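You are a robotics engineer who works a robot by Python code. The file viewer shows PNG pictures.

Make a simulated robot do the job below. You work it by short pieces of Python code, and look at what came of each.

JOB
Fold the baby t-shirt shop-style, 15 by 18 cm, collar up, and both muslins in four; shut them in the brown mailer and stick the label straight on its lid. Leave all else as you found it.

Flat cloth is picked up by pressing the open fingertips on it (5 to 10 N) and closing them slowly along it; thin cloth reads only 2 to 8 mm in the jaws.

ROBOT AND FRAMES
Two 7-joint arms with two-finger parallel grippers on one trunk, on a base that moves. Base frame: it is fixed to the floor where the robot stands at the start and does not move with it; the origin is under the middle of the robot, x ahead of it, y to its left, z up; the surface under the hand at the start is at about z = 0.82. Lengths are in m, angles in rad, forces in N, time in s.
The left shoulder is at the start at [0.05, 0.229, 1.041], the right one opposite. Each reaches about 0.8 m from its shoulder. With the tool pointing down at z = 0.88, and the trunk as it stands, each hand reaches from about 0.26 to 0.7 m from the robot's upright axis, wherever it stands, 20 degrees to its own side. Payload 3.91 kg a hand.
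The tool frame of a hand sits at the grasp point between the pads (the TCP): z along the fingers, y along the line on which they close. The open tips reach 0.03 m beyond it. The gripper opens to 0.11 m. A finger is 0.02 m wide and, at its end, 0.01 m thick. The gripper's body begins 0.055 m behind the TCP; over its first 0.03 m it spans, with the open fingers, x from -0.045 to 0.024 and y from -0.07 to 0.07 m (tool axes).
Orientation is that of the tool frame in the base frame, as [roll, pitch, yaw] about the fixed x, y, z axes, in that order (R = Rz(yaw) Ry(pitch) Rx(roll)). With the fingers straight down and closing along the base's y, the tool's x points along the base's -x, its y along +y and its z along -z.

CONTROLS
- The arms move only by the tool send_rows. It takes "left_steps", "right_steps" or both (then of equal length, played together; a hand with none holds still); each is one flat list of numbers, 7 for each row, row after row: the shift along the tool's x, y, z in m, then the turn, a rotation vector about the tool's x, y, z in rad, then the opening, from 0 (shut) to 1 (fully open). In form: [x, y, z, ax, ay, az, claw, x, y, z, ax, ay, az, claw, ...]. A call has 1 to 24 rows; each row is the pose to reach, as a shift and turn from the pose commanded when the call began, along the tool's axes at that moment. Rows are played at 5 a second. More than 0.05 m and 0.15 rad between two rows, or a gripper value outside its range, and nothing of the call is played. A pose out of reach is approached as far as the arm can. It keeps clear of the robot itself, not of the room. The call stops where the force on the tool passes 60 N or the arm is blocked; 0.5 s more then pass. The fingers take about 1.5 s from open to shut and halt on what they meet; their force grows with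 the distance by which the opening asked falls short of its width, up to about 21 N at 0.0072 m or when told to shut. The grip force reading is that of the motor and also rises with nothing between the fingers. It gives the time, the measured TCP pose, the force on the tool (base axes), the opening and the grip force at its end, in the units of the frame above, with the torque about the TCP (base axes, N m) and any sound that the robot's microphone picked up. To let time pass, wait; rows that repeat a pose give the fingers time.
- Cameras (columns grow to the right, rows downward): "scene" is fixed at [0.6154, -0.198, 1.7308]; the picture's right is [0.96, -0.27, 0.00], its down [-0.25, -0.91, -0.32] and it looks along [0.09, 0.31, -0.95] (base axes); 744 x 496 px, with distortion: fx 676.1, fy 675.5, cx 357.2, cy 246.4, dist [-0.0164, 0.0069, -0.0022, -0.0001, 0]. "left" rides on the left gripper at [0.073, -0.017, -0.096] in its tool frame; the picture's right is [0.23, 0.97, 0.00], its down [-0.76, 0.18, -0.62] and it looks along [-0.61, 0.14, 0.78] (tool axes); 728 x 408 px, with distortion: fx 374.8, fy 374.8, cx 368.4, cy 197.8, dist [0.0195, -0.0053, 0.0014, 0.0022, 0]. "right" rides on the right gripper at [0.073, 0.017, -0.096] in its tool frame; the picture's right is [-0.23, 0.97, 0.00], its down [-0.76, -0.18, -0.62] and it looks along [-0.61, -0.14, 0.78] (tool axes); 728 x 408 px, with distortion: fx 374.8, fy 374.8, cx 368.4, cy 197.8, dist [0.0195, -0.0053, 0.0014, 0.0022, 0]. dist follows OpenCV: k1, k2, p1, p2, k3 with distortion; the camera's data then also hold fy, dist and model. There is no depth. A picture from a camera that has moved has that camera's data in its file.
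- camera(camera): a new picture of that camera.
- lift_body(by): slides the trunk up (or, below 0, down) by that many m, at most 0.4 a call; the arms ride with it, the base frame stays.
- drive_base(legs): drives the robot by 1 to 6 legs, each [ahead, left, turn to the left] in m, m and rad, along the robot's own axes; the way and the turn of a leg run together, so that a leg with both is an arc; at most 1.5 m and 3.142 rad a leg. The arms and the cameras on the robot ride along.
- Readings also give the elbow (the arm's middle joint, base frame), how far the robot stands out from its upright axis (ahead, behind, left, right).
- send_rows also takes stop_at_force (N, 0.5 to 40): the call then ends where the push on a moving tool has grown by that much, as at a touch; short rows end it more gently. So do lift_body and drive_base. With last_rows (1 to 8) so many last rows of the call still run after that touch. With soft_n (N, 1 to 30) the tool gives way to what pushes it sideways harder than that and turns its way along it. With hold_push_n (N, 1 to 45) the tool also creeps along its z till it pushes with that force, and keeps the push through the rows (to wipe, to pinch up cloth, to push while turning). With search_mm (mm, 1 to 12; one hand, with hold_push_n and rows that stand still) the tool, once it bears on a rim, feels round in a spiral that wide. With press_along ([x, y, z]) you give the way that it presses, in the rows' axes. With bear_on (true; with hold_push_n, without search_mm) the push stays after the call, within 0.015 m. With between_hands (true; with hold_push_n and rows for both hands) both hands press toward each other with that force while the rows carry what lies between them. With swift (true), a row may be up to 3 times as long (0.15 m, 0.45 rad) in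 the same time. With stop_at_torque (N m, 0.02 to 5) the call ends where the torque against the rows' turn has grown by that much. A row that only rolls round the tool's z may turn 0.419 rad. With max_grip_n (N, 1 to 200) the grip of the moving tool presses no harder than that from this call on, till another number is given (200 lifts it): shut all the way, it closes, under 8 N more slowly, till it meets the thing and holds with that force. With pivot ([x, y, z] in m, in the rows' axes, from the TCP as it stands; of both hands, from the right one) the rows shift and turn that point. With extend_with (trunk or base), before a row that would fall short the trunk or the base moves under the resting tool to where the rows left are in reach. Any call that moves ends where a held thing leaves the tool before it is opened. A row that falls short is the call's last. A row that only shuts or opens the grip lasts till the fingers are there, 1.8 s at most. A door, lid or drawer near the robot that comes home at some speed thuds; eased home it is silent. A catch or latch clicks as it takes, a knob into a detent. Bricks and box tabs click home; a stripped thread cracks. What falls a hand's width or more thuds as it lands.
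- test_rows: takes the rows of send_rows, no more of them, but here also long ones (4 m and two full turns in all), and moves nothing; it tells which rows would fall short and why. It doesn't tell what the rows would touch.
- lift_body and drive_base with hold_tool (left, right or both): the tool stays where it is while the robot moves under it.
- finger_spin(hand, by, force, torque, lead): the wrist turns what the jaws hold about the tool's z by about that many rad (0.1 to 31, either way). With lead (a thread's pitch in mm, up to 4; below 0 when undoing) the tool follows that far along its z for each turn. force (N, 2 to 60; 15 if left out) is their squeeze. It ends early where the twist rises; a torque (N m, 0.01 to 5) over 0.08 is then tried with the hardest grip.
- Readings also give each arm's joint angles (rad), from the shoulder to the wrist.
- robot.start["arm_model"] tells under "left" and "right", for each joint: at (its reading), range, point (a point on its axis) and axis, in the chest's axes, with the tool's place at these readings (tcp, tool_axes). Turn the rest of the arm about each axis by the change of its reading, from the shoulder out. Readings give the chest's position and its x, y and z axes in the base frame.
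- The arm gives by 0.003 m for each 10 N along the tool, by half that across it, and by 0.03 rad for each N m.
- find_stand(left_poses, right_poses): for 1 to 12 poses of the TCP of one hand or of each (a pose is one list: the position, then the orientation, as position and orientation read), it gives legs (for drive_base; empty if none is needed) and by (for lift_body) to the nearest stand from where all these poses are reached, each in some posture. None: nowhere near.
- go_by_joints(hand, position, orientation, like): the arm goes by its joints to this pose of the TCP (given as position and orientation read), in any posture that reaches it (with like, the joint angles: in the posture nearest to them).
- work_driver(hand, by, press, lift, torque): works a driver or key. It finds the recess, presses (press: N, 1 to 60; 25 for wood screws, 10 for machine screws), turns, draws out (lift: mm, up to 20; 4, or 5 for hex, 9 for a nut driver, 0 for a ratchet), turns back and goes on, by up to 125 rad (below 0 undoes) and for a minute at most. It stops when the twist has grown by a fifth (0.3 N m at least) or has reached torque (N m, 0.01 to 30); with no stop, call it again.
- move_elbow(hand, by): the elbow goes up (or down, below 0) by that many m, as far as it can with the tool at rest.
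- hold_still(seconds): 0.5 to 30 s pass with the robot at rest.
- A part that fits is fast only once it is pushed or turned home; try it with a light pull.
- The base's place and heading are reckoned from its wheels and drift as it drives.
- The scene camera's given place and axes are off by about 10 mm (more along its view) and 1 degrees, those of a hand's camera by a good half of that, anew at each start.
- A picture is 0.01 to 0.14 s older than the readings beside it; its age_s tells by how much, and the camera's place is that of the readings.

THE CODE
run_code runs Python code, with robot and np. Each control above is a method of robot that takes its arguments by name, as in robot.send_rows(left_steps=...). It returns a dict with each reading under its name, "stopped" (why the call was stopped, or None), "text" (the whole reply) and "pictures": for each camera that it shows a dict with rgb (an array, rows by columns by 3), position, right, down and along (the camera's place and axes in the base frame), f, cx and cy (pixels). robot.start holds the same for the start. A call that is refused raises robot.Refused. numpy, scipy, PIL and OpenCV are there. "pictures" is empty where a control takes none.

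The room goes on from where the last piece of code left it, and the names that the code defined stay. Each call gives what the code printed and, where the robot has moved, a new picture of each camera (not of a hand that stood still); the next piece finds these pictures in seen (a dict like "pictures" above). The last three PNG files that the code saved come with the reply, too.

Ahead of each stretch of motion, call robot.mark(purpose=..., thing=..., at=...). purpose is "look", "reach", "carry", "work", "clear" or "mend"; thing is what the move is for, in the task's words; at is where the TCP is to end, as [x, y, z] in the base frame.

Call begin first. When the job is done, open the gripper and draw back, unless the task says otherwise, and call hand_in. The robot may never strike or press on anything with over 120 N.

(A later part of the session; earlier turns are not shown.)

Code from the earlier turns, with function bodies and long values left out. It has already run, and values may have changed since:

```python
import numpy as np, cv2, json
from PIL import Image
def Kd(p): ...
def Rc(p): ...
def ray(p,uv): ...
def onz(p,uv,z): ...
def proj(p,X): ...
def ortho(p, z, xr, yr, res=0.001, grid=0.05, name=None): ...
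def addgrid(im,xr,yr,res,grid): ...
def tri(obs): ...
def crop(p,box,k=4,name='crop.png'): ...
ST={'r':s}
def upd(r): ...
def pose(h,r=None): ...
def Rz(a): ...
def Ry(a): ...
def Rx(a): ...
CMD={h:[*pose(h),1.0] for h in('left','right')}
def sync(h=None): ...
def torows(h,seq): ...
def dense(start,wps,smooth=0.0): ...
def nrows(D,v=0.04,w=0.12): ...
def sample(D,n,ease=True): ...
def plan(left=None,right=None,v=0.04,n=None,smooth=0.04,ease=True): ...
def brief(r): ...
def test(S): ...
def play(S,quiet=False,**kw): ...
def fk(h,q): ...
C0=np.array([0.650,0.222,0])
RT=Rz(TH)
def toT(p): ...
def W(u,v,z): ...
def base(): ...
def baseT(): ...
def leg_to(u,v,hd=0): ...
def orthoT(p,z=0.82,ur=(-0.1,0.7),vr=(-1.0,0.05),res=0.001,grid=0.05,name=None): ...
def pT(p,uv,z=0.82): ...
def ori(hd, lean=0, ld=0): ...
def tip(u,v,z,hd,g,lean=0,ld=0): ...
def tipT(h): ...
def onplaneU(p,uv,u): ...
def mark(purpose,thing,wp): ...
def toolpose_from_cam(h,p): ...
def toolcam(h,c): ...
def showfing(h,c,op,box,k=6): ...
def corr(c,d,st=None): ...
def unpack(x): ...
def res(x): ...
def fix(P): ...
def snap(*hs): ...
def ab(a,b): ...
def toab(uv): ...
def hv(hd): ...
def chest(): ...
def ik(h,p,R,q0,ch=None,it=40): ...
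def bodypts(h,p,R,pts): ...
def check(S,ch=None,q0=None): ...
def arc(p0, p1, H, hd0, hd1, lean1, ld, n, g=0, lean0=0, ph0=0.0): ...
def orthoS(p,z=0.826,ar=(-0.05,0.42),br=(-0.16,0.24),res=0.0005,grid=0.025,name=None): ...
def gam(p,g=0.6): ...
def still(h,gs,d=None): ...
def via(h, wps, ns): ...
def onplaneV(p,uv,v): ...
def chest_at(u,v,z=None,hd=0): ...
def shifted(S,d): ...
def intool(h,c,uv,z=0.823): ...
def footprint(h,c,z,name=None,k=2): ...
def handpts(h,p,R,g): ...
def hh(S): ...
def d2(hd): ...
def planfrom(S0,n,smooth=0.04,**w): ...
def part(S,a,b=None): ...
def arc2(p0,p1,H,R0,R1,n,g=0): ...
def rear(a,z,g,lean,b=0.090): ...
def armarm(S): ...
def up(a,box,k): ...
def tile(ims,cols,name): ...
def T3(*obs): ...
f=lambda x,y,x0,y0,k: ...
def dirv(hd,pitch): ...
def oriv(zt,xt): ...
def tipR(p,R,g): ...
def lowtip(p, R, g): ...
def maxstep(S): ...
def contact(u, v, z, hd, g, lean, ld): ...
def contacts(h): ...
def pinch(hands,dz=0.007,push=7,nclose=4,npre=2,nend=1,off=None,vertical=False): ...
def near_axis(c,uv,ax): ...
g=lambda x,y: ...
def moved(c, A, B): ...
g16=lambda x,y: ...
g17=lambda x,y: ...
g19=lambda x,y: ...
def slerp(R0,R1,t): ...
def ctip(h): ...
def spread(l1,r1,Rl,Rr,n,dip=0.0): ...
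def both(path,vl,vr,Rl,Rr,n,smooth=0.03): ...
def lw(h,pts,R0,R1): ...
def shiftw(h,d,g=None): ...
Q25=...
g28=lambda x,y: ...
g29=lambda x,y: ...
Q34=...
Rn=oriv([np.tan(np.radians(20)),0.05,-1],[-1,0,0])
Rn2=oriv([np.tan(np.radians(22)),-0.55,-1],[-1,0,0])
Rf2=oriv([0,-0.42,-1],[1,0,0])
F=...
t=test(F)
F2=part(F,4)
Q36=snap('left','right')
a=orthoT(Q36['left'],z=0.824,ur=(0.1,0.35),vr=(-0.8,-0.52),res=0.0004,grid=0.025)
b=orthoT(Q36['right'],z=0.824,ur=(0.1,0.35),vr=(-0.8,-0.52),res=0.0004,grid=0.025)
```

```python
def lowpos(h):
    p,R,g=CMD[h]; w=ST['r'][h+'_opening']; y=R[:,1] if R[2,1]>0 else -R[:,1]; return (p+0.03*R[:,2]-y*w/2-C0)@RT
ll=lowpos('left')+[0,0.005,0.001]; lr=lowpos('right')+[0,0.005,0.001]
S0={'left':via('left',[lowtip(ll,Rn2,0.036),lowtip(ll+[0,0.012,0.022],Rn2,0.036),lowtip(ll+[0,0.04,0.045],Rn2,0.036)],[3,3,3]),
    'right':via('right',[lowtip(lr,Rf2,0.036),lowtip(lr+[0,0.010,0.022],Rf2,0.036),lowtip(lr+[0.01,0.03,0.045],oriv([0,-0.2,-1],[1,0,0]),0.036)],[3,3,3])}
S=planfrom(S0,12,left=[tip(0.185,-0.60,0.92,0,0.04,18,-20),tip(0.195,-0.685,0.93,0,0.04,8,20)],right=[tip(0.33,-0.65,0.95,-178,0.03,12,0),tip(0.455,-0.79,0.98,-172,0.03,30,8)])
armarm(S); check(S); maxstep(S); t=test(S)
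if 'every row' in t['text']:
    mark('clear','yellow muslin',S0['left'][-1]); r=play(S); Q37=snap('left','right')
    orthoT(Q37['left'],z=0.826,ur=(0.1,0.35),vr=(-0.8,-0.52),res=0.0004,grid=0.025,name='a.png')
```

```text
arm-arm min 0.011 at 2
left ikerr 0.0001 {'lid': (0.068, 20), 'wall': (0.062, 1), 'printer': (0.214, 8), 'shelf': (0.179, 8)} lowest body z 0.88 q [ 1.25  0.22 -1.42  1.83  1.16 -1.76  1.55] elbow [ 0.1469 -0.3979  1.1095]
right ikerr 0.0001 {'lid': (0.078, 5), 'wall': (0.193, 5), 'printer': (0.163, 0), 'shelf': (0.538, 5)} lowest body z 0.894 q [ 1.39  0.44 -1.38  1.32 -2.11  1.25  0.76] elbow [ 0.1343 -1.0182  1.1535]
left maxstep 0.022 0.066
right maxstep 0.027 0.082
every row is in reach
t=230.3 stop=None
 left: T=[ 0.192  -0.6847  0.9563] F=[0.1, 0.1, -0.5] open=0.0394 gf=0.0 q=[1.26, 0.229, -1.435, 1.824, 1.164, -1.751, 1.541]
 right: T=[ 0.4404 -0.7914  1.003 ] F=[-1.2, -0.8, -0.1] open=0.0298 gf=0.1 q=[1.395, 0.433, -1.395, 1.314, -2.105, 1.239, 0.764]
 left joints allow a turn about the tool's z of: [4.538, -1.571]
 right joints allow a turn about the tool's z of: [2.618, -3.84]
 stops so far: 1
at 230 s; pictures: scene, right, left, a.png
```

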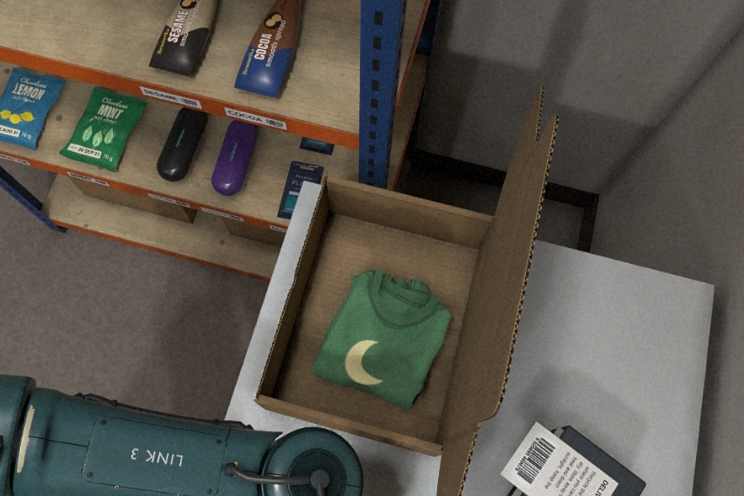

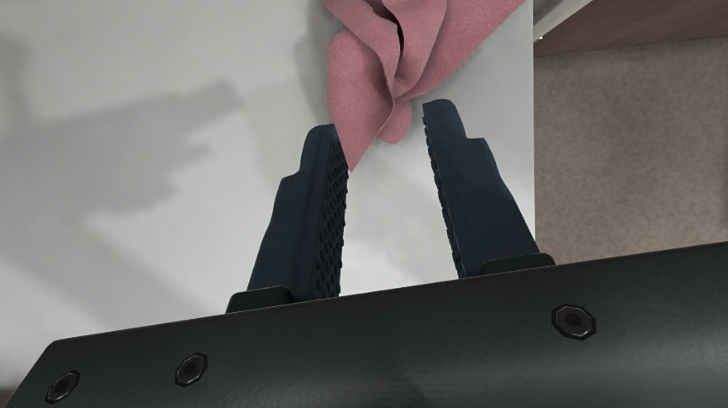

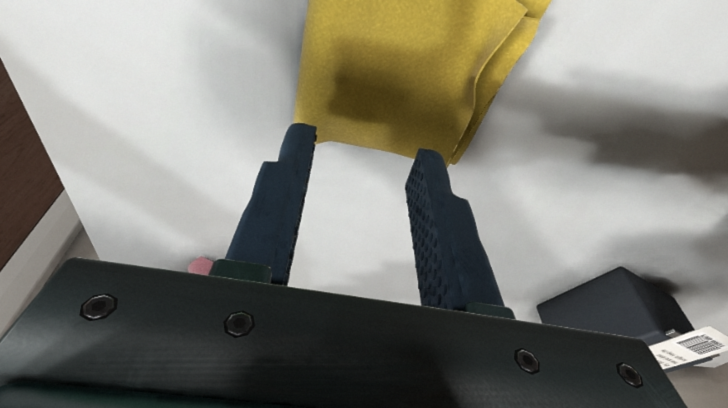

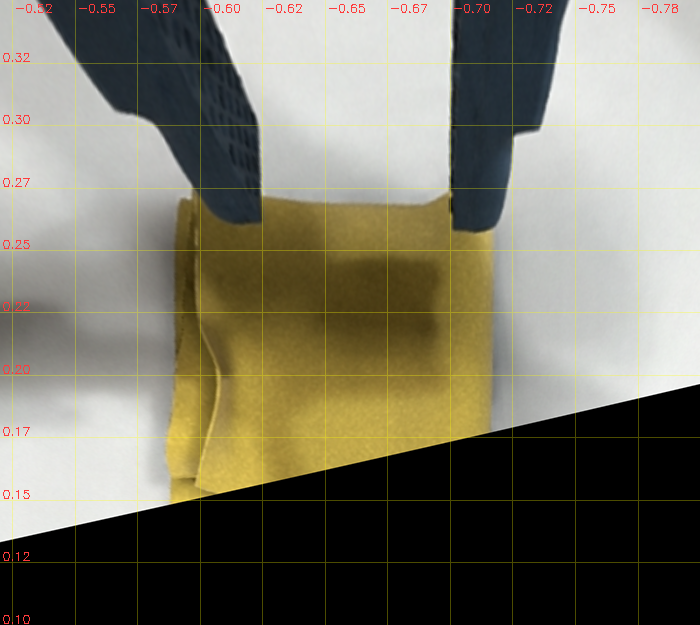

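```python
wl=tip(0.206,-0.6965,0.834,0,0.05,4,90)
S={'left':via('left',[tip(0.205,-0.698,0.87,0,0.05,4,90),wl],[3,3])}
mark('reach','yellow muslin',wl); r=play(S,quiet=True)
r=pinch({'left':90},dz=0.009,nclose=7,npre=2,nend=2,push=8)
```

```text
t=234.3 stop=None
 left: T=[ 0.2067 -0.6753  0.8515] F=[-0.8, -2.2, 8.0] open=0.0053 gf=9.9 q=[1.1, 0.222, -1.513, 1.581, 1.098, -1.59, 1.363]
 right: T=[ 0.4394 -0.7915  1.0031] F=[-1.1, -0.6, 0.0] open=0.0298 gf=0.1 q=[1.395, 0.435, -1.395, 1.318, -2.107, 1.241, 0.768]
 left_mean force: [-1.26, -1.69, 7.98]
 right_mean force: [-1.06, -0.75, 0.05]
 left joints allow a turn about the tool's z of: [4.363, -2.094]
 stops so far: 1
left tip [ 0.2067 -0.6734  0.8216]
at 234 s; pictures: scene, left
```

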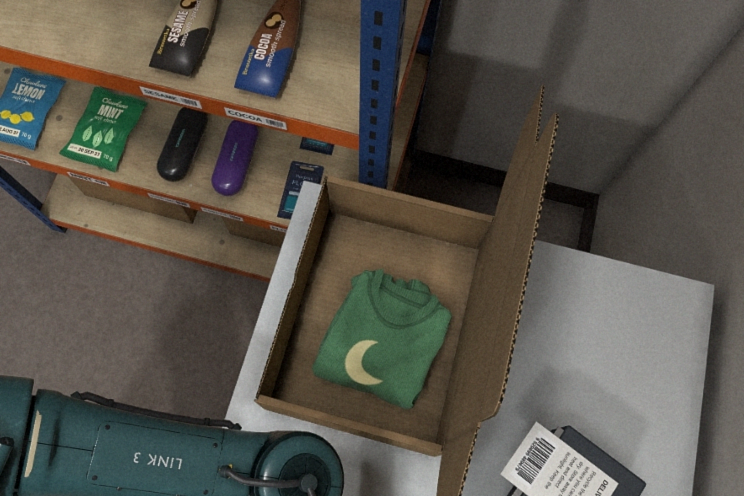

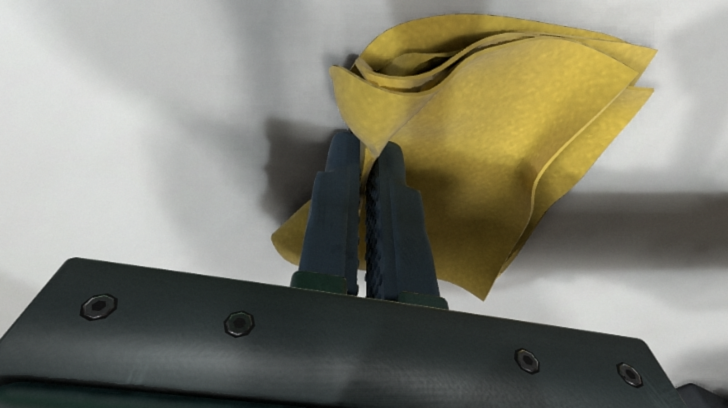

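```python
wps=[tip(0.203,-0.625,0.885,0,0,2,90),tip(0.185,-0.56,0.97,0,0),tip(0.172,-0.43,1.06,0,0),tip(0.172,-0.22,1.06,0,0)]
S=plan(left=wps,n=22,smooth=0.05); check(S); maxstep(S)
mark('carry','yellow muslin',tip(0.172,-0.218,0.868,0,0)); r=play(part(S,0,7)); print(tipT('left'))
```

```text
left ikerr 0.0 {'lid': (0.048, 19), 'wall': (0.095, 1), 'printer': (0.231, 4), 'shelf': (0.099, 21)} lowest body z 0.895 q [ 1.3   1.51 -1.03  1.86  1.63 -1.83  0.36] elbow [-0.1061 -0.1367  1.2015]
left maxstep 0.03 0.011
t=236.3 stop=None
 left: T=[ 0.1896 -0.5749  0.9757] F=[-0.1, -0.2, -0.8] open=0.004 gf=20.9 q=[1.237, 0.585, -1.316, 1.997, 1.346, -1.759, 1.367]
 right: T=[ 0.4397 -0.7915  1.0027] F=[-1.1, -0.5, 0.2] open=0.0298 gf=0.1 q=[1.393, 0.435, -1.396, 1.318, -2.108, 1.239, 0.768]
 left joints allow a turn about the tool's z of: [4.363, -1.571]
 stops so far: 1
[ 0.1895 -0.5744  0.9457]
at 236 s; pictures: scene, left
```

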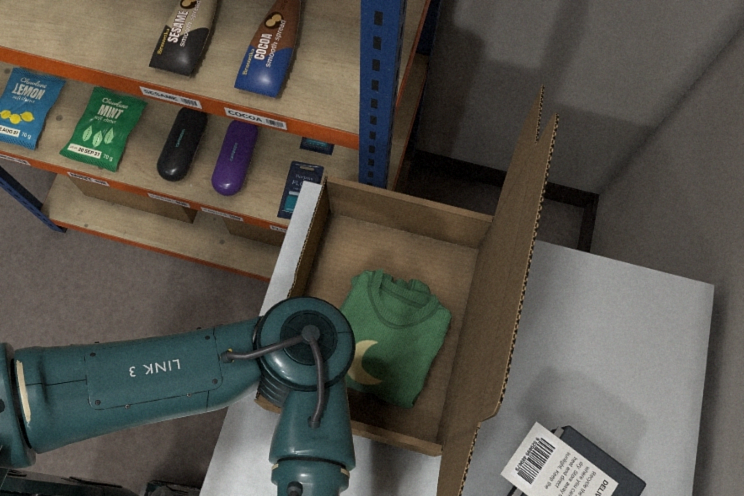

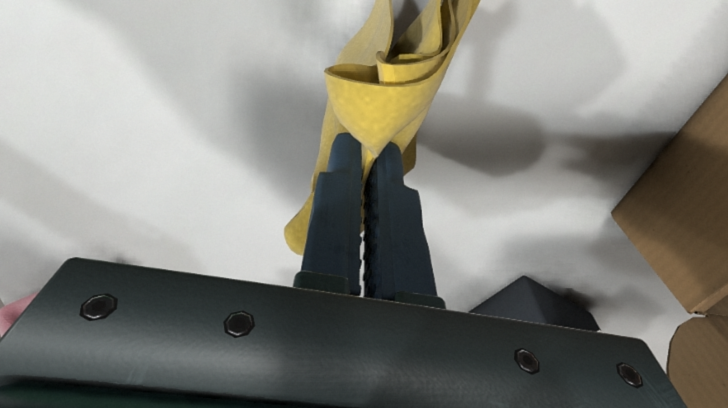

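```python
wps=[tip(0.178,-0.50,1.02,0,0),tip(0.172,-0.41,1.07,0,0),tip(0.172,-0.22,1.065,0,0),tip(0.172,-0.105,1.01,0,0),tip(0.172,-0.125,0.955,0,0),tip(0.172,-0.20,0.892,0,0),tip(0.172,-0.232,0.872,0,0)]
D=dense(tuple(CMD['left']),wps,0.035); N=len(D[0])-1
idx=np.r_[np.linspace(0,N-170,15)[1:],np.linspace(N-170,N,11)[1:]].astype(int)
S={'left':[(D[0][i],D[1][i],0) for i in idx]}; check(S); maxstep(S)
r=play(S); print(tipT('left'))
```

```text
left ikerr 0.0 {'lid': (0.048, 20), 'wall': (0.033, 23), 'printer': (0.163, 23), 'shelf': (0.097, 17)} lowest body z 0.944 q [ 1.    1.48 -1.32  1.85  1.43 -1.28  0.4 ] elbow [-0.0998 -0.1384  1.1801]
left maxstep 0.039 0.003
t=243.7 stop=None
 left: T=[ 0.1703 -0.2303  0.901 ] F=[0.0, 0.1, -0.5] open=0.004 gf=20.9 q=[1.058, 1.478, -1.384, 1.854, 1.429, -1.279, 0.403]
 right: T=[ 0.4398 -0.7913  1.0023] F=[-1.0, -0.8, 0.3] open=0.0298 gf=0.0 q=[1.393, 0.435, -1.395, 1.318, -2.108, 1.239, 0.768]
 left joints allow a turn about the tool's z of: [3.316, -2.443]
 stops so far: 1
[ 0.1702 -0.2301  0.871 ]
at 244 s; pictures: scene, left
```

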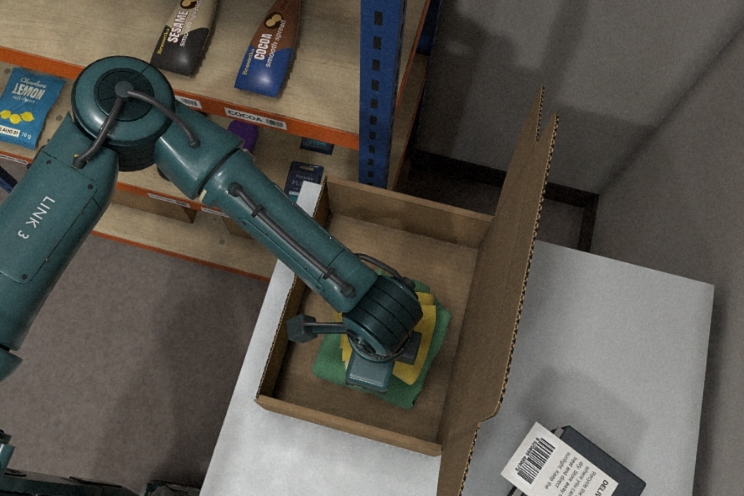

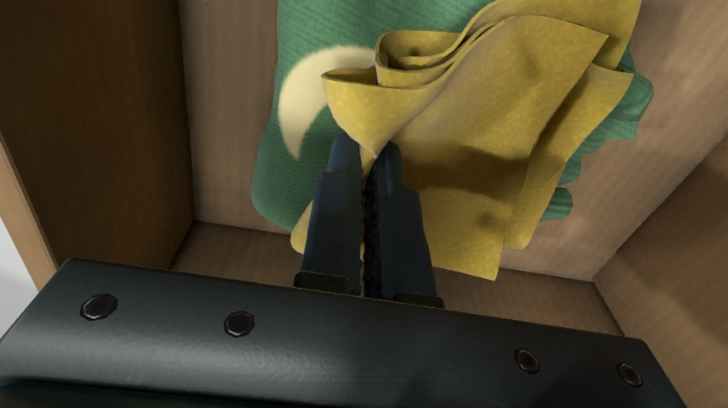

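```python
wps=[tip(0.17,-0.25,0.868,0,0.04),tip(0.17,-0.254,0.90,0,0.04),tip(0.168,-0.262,0.97,0,0.04),tip(0.165,-0.38,1.03,0,0.04)]
S={'left':via('left',wps,[4,2,2,4])}; check(S); maxstep(S)
mark('clear','yellow muslin',wps[-1]); r=play(S)
Q38=snap('scene','left','right'); orthoT(Q38['scene'],z=0.85,ur=(0.0,0.33),vr=(-0.35,0.0),res=0.0004,grid=0.025,name='a.png');
Image.fromarray(up(gam(Q38['right'],0.7),(280,0,560,200),4)).save('b.png')
```

```text
left ikerr 0.0 {'lid': (0.049, 1), 'wall': (0.02, 3), 'printer': (0.162, 0), 'shelf': (0.099, 7)} lowest body z 0.94 q [ 1.36  1.24 -1.16  2.17  1.63 -1.78  0.92] elbow [-0.0273 -0.1581  1.1853]
left maxstep 0.035 0.0
t=246.6 stop=None
 left: T=[ 0.1648 -0.38    1.0588] F=[-0.3, -0.3, -0.3] open=0.0406 gf=0.0 q=[1.403, 1.244, -1.213, 2.166, 1.635, -1.773, 0.929]
 right: T=[ 0.4398 -0.7912  1.0024] F=[-1.1, -0.9, 0.1] open=0.0298 gf=0.0 q=[1.393, 0.435, -1.395, 1.318, -2.108, 1.239, 0.768]
 left joints allow a turn about the tool's z of: [3.84, -2.094]
 stops so far: 1
at 247 s; pictures: scene, left, a.png, b.png
```

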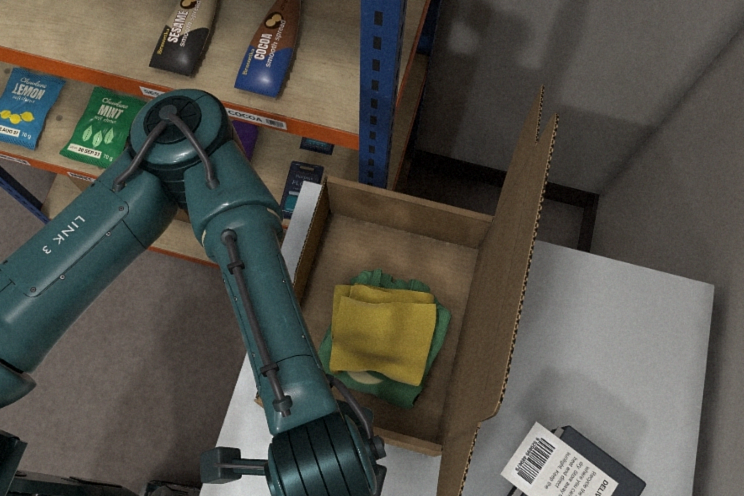

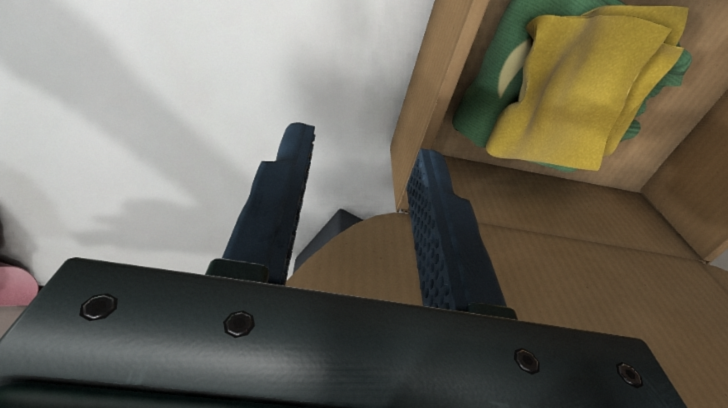

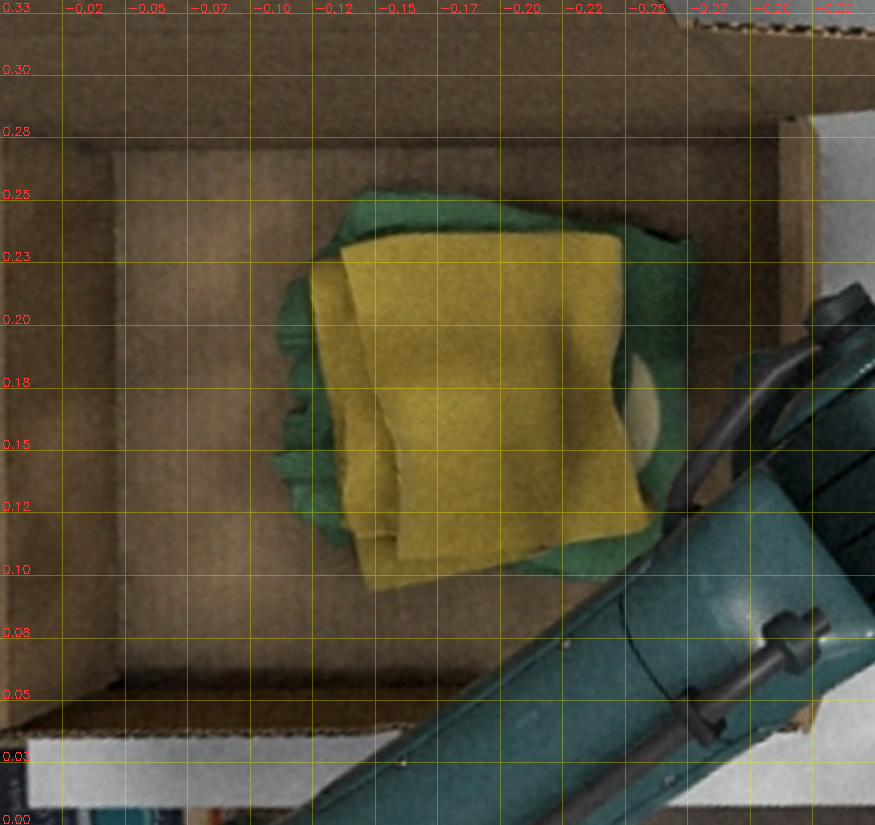

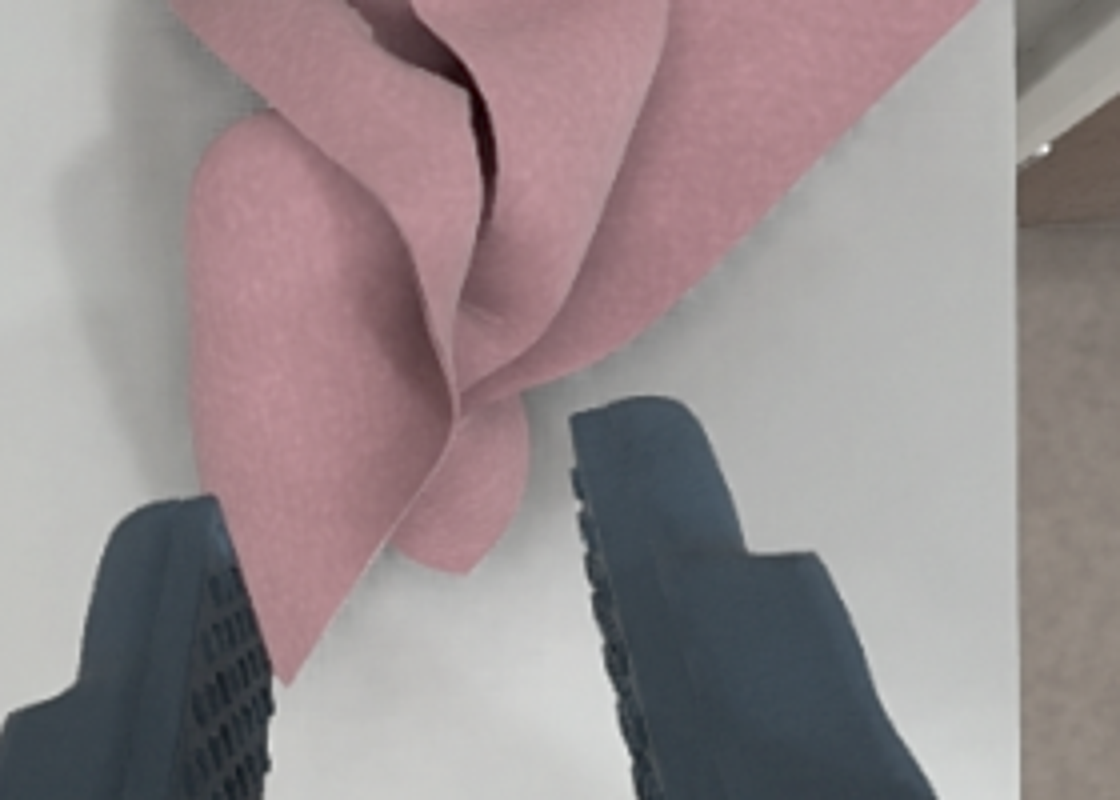

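```python
import inspect
P=snap('scene','left','right')
print(P.keys())
from PIL import Image
for k in P: Image.fromarray(P[k]['rgb']).save(f'/tmp/c_{k}.png')
print(tipT('left'),tipT('right'),baseT())
```

```text
dict_keys(['scene', 'left', 'right'])
[ 0.1647 -0.3797  1.0288] [ 0.4546 -0.7892  0.9764] [-0.1959 -0.6769 -0.4846]
at 247 s; pictures: c_scene.png, c_left.png, c_right.png
```

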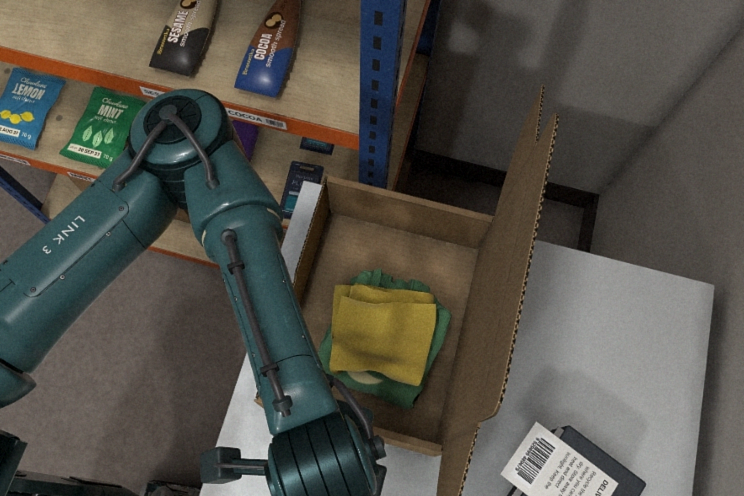

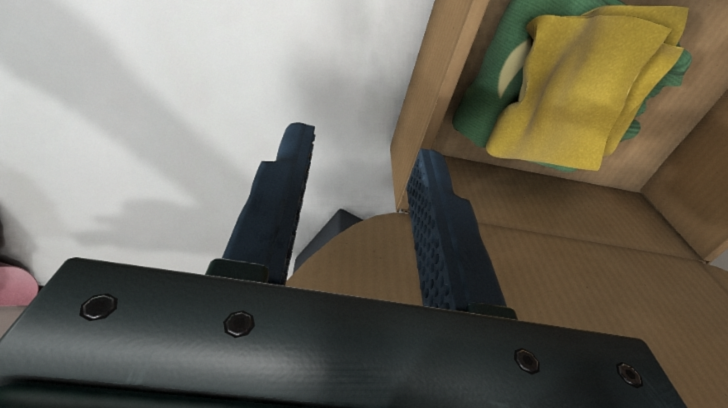

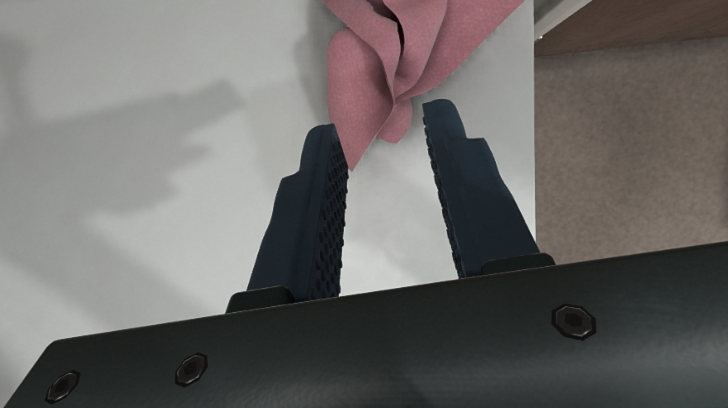

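```python
for nm in ['Q25','Q26','Q34','Q36','Q38']:
    Q=globals()[nm]
    for k in Q:
        if k=='scene': continue
        c=Q[k]
        p=pT(P['right'],(351.5,171),0.825)
        try:
            uv=proj(c,W(p[0],p[1],0.825))
        except Exception as e:
            uv=str(e)
        print(nm,k,np.round(toT(c['position']),3),uv)
print(p)
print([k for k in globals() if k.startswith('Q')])
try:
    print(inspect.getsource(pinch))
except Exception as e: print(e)
print(pinch.__doc__)
```

```text
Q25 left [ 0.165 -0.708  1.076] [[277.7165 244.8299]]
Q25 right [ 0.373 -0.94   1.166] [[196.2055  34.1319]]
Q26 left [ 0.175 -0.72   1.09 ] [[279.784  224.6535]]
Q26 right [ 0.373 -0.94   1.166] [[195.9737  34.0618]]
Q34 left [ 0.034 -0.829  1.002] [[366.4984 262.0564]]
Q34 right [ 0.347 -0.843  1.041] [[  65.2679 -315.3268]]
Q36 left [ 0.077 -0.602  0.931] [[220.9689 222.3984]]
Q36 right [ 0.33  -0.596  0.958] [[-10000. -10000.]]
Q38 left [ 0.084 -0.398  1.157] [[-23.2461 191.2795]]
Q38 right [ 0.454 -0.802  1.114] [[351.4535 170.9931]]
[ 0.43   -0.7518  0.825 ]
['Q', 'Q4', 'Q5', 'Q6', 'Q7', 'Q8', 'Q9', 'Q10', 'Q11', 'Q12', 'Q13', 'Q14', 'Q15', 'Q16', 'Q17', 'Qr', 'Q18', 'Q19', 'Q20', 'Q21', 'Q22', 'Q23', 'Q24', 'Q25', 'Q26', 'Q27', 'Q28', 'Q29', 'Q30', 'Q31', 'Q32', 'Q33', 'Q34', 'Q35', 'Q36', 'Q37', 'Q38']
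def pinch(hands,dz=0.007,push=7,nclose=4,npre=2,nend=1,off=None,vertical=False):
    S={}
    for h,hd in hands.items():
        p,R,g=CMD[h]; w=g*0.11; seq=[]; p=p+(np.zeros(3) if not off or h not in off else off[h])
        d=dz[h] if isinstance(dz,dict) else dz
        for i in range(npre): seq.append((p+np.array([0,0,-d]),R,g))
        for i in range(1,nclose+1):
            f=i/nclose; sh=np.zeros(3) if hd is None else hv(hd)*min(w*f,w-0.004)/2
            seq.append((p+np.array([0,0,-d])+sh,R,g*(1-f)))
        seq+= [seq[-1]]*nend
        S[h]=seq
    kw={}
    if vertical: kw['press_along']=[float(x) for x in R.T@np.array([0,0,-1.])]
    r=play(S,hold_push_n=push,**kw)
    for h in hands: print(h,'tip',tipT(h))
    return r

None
at 247 s; pictures: none, as the robot has not moved
```

```python
import cv2
def cr(c,cx,cy,hw=90,hh_=70,s=4):
    im=c['rgb']; x0=int(max(0,cx-hw)); y0=int(max(0,cy-hh_))
    a=im[y0:y0+2*hh_,x0:x0+2*hw]
    a=cv2.resize(a,None,fx=s,fy=s,interpolation=cv2.INTER_CUBIC)
    a=a.copy()
    for x in range((x0//20+1)*20,x0+2*hw,20):
        cv2.line(a,(int((x-x0+.5)*s),0),(int((x-x0+.5)*s),8),(255,255,0),1); cv2.putText(a,str(x),(int((x-x0)*s)-12,20),0,0.35,(255,255,0),1)
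    for y in range((y0//20+1)*20,y0+2*hh_,20):
        cv2.line(a,(0,int((y-y0+.5)*s)),(8,int((y-y0+.5)*s)),(255,255,0),1); cv2.putText(a,str(y),(10,int((y-y0)*s)+5),0,0.35,(255,255,0),1)
    out=np.zeros((2*hh_*s,2*hw*s,3),np.uint8); out[:a.shape[0],:a.shape[1]]=a
    return out
A=np.vstack([np.hstack([cr(Q25['right'],200,70),cr(Q36['left'],221,222)]),np.hstack([cr(Q34['left'],366,250),cr(P['right'],380,110)])])
Image.fromarray(A).save('/tmp/a.png')
Image.fromarray(np.vstack([Q25['right']['rgb'],Q36['left']['rgb'],Q34['left']['rgb']])).save('/tmp/b.png')
```

```text
at 247 s; pictures: a.png, b.png
```

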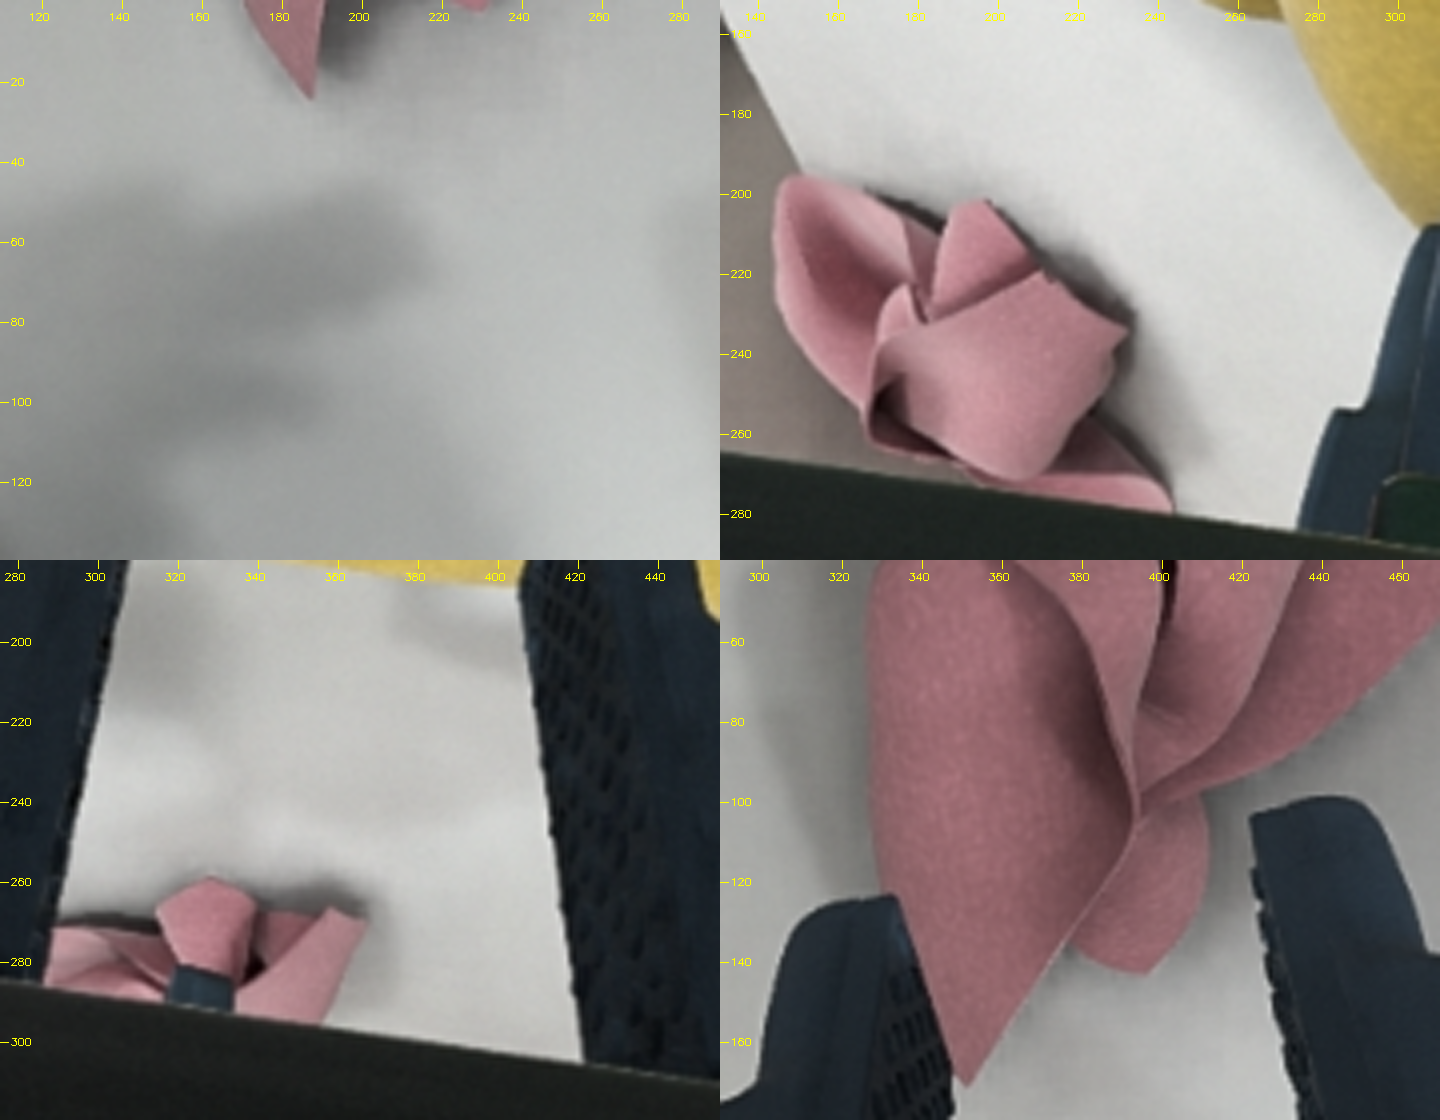

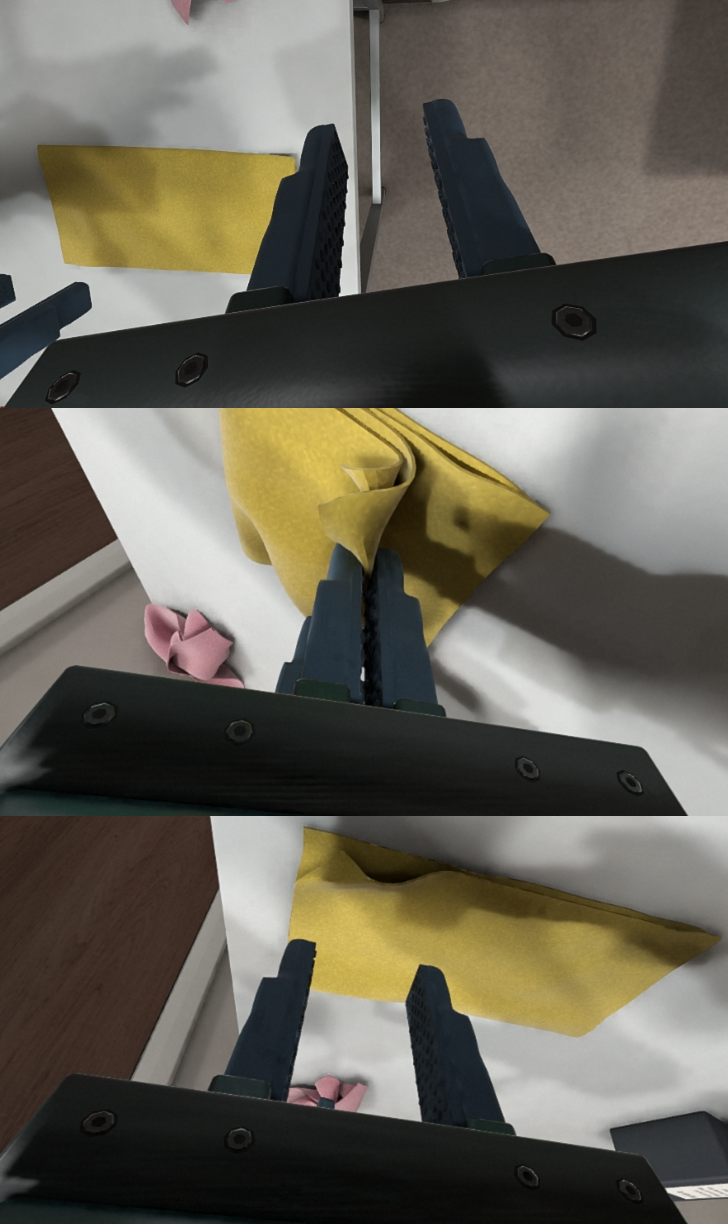

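```python
print(T3((P['right'],(351,171)),(Q25['right'],(187.5,24.5))))
print(T3((P['right'],(351,171)),(Q36['left'],(232.5,234))))
print(T3((P['right'],(351,171)),(Q34['left'],(367.5,269))))
print(T3((P['right'],(351,171)),(Q36['left'],(212,219))))
print(T3((P['right'],(396,143)),(Q36['left'],(198,201))))
```

```text
[ 0.4329 -0.7559  0.846 ] [[1.0, -1.6], [-0.9, 1.4]]
[ 0.4329 -0.7559  0.846 ]
[ 0.4329 -0.7441  0.8247] [[-9.3, -3.1], [-5.0, -6.1]]
[ 0.4329 -0.7441  0.8247]
[ 0.4305 -0.7514  0.8329] [[-1.8, 0.3], [-1.2, -0.3]]
[ 0.4305 -0.7514  0.8329]
[ 0.4286 -0.7558  0.8289] [[4.8, 1.9], [2.7, 3.2]]
[ 0.4286 -0.7558  0.8289]
[ 0.4477 -0.7903  0.8166] [[4.0, 1.8], [2.3, 2.5]]
[ 0.4477 -0.7903  0.8166]
at 247 s; pictures: none, as the robot has not moved
```

```python
print(T3((P['right'],(393,100)),(Q36['left'],(170,238))))
print(T3((P['right'],(393,100)),(Q36['left'],(168,255))))
print(T3((P['right'],(393,100)),(Q36['left'],(182,232))))
print(T3((P['right'],(351,171)),(Q34['left'],(359,266))))
print(T3((P['right'],(396,143)),(Q34['left'],(328,259))))
print(T3((P['right'],(328,60)),(Q36['left'],(232.5,234))))
print(T3((P['right'],(328,40)),(Q36['left'],(232.5,234))))
print(T3((Q34['left'],(367.5,269)),(Q36['left'],(232.5,234))))
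a=orthoT(P['right'],0.82,(0.38,0.6),(-0.9,-0.68),0.0003,0.02,'/tmp/o1.png')
b=orthoT(P['right'],0.84,(0.38,0.6),(-0.9,-0.68),0.0003,0.02,'/tmp/o2.png')
```

```text
[ 0.4763 -0.7927  0.8571] [[6.0, 2.6], [2.9, 3.1]]
[ 0.4763 -0.7927  0.8571]
[ 0.4779 -0.7877  0.8701] [[-2.9, -1.2], [-1.3, -1.4]]
[ 0.4779 -0.7877  0.8701]
[ 0.4781 -0.791   0.8445] [[4.2, 1.8], [2.0, 2.2]]
[ 0.4781 -0.791   0.8445]
[ 0.4309 -0.7563  0.8314] [[4.8, -0.8], [3.1, 0.9]]
[ 0.4309 -0.7563  0.8314]
[ 0.4496 -0.7912  0.8201] [[4.8, -0.6], [3.1, 0.5]]
[ 0.4496 -0.7912  0.8201]
[ 0.5109 -0.7503  0.8095] [[17.5, 7.4], [6.3, 10.7]]
[ 0.5109 -0.7503  0.8095]
[ 0.525  -0.7531  0.8066] [[20.4, 9.0], [6.9, 12.2]]
[ 0.525  -0.7531  0.8066]
[ 0.4573 -0.7448  0.8205] [[-0.1, -0.9], [-0.5, 0.9]]
[ 0.4573 -0.7448  0.8205]
at 247 s; pictures: o1.png, o2.png
```

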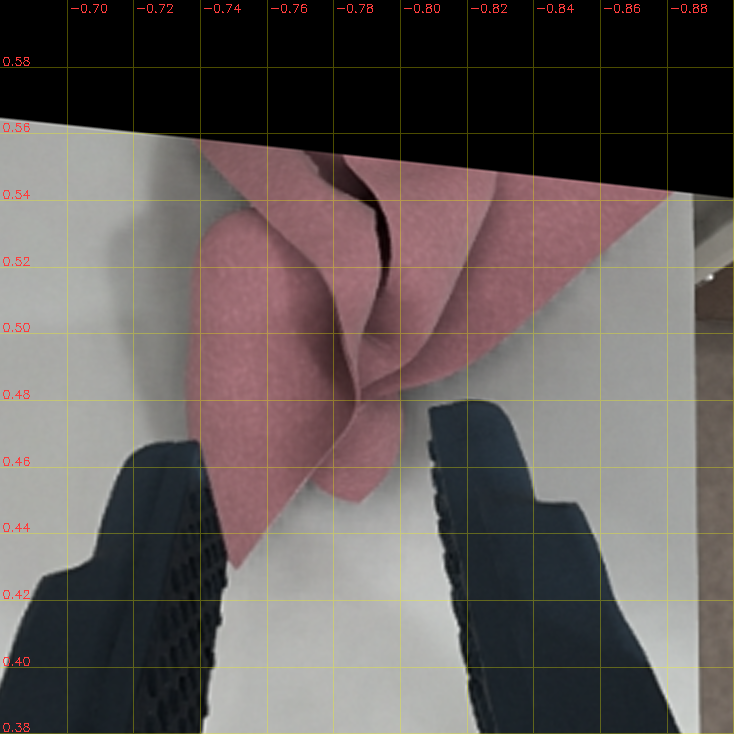

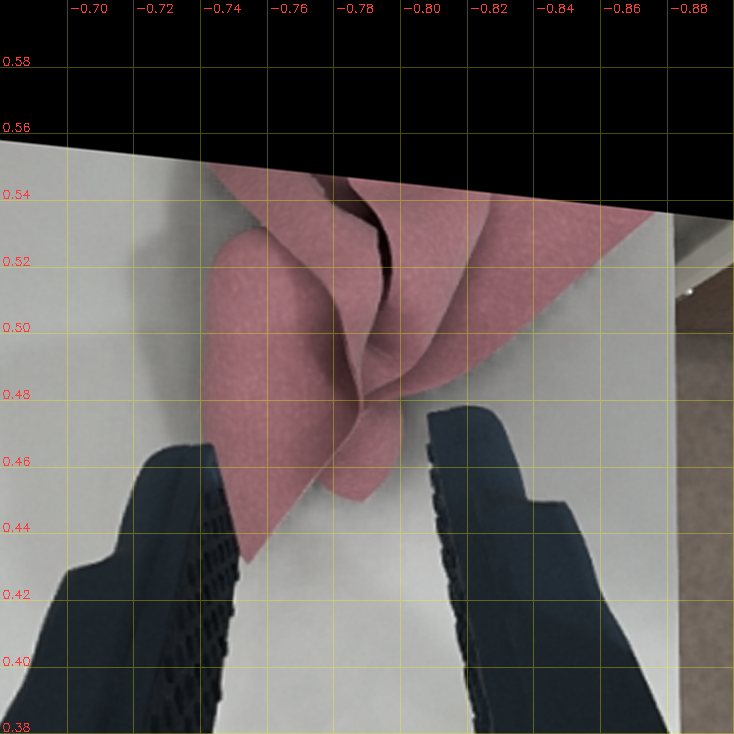

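```python
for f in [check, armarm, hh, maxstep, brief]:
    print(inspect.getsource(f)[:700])
G=tip(0.452,-0.760,0.834,-188,0.04,45,-8)
PRE=(G[0]-0.035*G[1][:,2]+np.array([0,0,0.012]),G[1],G[2])
LS=tip(0.215,-0.54,1.0,-60,0.05,55,-60)
S=plan(right=[PRE],left=[tip(0.17,-0.45,1.03,-30,0.045,25,-45),LS],n=11)
print(maxstep(S)); t=test(S); check(S); armarm(S)
```

```text
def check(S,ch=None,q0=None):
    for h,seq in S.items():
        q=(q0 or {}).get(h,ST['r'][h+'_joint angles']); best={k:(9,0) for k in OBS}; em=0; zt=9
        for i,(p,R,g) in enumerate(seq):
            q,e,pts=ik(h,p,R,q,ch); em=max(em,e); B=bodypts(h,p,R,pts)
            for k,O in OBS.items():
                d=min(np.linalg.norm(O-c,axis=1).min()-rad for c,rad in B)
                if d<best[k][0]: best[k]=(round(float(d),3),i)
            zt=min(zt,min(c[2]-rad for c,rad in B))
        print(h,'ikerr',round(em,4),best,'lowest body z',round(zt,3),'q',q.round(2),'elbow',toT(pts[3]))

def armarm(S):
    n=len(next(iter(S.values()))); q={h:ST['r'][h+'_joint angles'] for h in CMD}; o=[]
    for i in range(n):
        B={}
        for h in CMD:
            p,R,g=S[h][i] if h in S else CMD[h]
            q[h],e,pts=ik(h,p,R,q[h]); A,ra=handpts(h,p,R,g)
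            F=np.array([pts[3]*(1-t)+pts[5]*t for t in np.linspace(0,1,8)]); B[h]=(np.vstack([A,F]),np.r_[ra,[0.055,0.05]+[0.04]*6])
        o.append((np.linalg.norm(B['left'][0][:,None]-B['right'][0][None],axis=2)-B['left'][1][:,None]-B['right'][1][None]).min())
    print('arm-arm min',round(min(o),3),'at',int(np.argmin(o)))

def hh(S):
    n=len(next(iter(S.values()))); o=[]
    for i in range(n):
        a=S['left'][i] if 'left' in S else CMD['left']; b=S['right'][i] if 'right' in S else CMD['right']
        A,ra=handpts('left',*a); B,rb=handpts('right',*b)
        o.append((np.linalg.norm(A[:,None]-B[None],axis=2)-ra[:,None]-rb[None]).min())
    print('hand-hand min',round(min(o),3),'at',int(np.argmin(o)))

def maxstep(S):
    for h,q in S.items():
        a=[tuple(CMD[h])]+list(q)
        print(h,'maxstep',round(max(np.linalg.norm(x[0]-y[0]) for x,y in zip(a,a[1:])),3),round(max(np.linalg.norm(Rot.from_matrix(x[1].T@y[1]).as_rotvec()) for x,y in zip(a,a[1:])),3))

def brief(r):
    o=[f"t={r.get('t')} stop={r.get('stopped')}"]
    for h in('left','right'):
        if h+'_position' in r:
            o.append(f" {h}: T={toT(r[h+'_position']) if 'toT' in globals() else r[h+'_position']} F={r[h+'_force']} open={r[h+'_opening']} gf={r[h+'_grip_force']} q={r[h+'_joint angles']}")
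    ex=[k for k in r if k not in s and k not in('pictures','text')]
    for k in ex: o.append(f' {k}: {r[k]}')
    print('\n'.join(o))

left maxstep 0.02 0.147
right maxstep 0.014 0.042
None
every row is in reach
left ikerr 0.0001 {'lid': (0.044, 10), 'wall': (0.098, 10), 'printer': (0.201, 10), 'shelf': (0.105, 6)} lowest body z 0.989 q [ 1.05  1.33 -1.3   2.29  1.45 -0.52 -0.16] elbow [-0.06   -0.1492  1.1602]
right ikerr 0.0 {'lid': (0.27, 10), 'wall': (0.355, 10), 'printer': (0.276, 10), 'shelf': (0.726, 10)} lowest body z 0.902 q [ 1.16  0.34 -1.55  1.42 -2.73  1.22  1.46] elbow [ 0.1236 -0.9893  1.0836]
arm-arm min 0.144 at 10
at 247 s; pictures: scene
```

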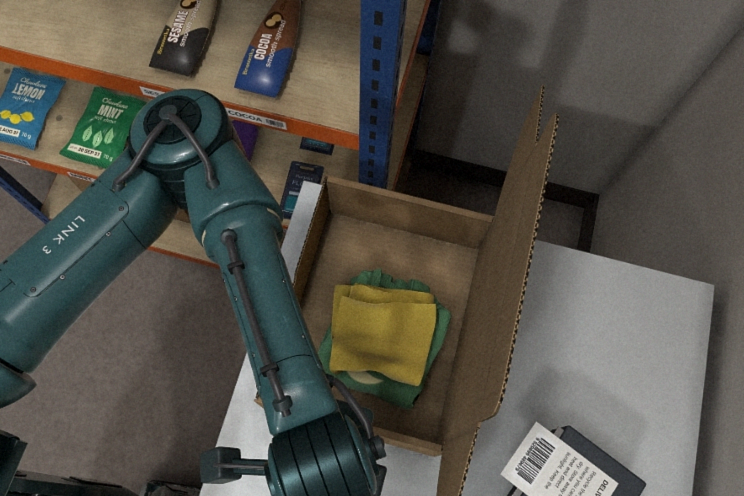

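```python
S=plan(right=[PRE],left=[tip(0.17,-0.45,1.03,-30,0.045,25,-45),LS],n=12)
mark('reach','pink muslin',G)
r=play(S)
Q39=snap('left','right')
c=Q39['right']
def drawfing(c,P_,name=None,k=2,col=(255,0,0),im=None,L=0.03):
    p,R,g=P_; w=g*0.11
    if im is None: im=cv2.resize(gam(c,0.7),None,fx=k,fy=k,interpolation=cv2.INTER_CUBIC)
    for sy in(-1,1):
        pts=np.array([p+R@np.array([x,sy*(w/2),z]) for x,z in((.01,0.03),(-.01,0.03),(-.01,0.03-L),(.01,0.03-L))])
        cv2.polylines(im,[((proj(c,pts)+.5)*k).astype(np.int32)],True,col,1)
    if name: Image.fromarray(im).save(name)
    return im
_=drawfing(c,G,'/tmp/a.png')
print(proj(c,W(0.431,-0.756,0.831)))
```

```text
t=249.4 stop=None
 left: T=[ 0.2034 -0.5182  1.0145] F=[0.2, 0.3, -0.6] open=0.0496 gf=0.0 q=[1.082, 1.326, -1.34, 2.29, 1.44, -0.517, -0.147]
 right: T=[ 0.4061 -0.7527  0.8885] F=[-1.4, -0.9, -0.3] open=0.0387 gf=0.0 q=[1.148, 0.333, -1.539, 1.414, -2.738, 1.22, 1.447]
 left joints allow a turn about the tool's z of: [2.793, -3.142]
 right joints allow a turn about the tool's z of: [1.571, -5.061]
 stops so far: 1
[[388.9469 147.8861]]
at 249 s; pictures: scene, right, left, a.png
```

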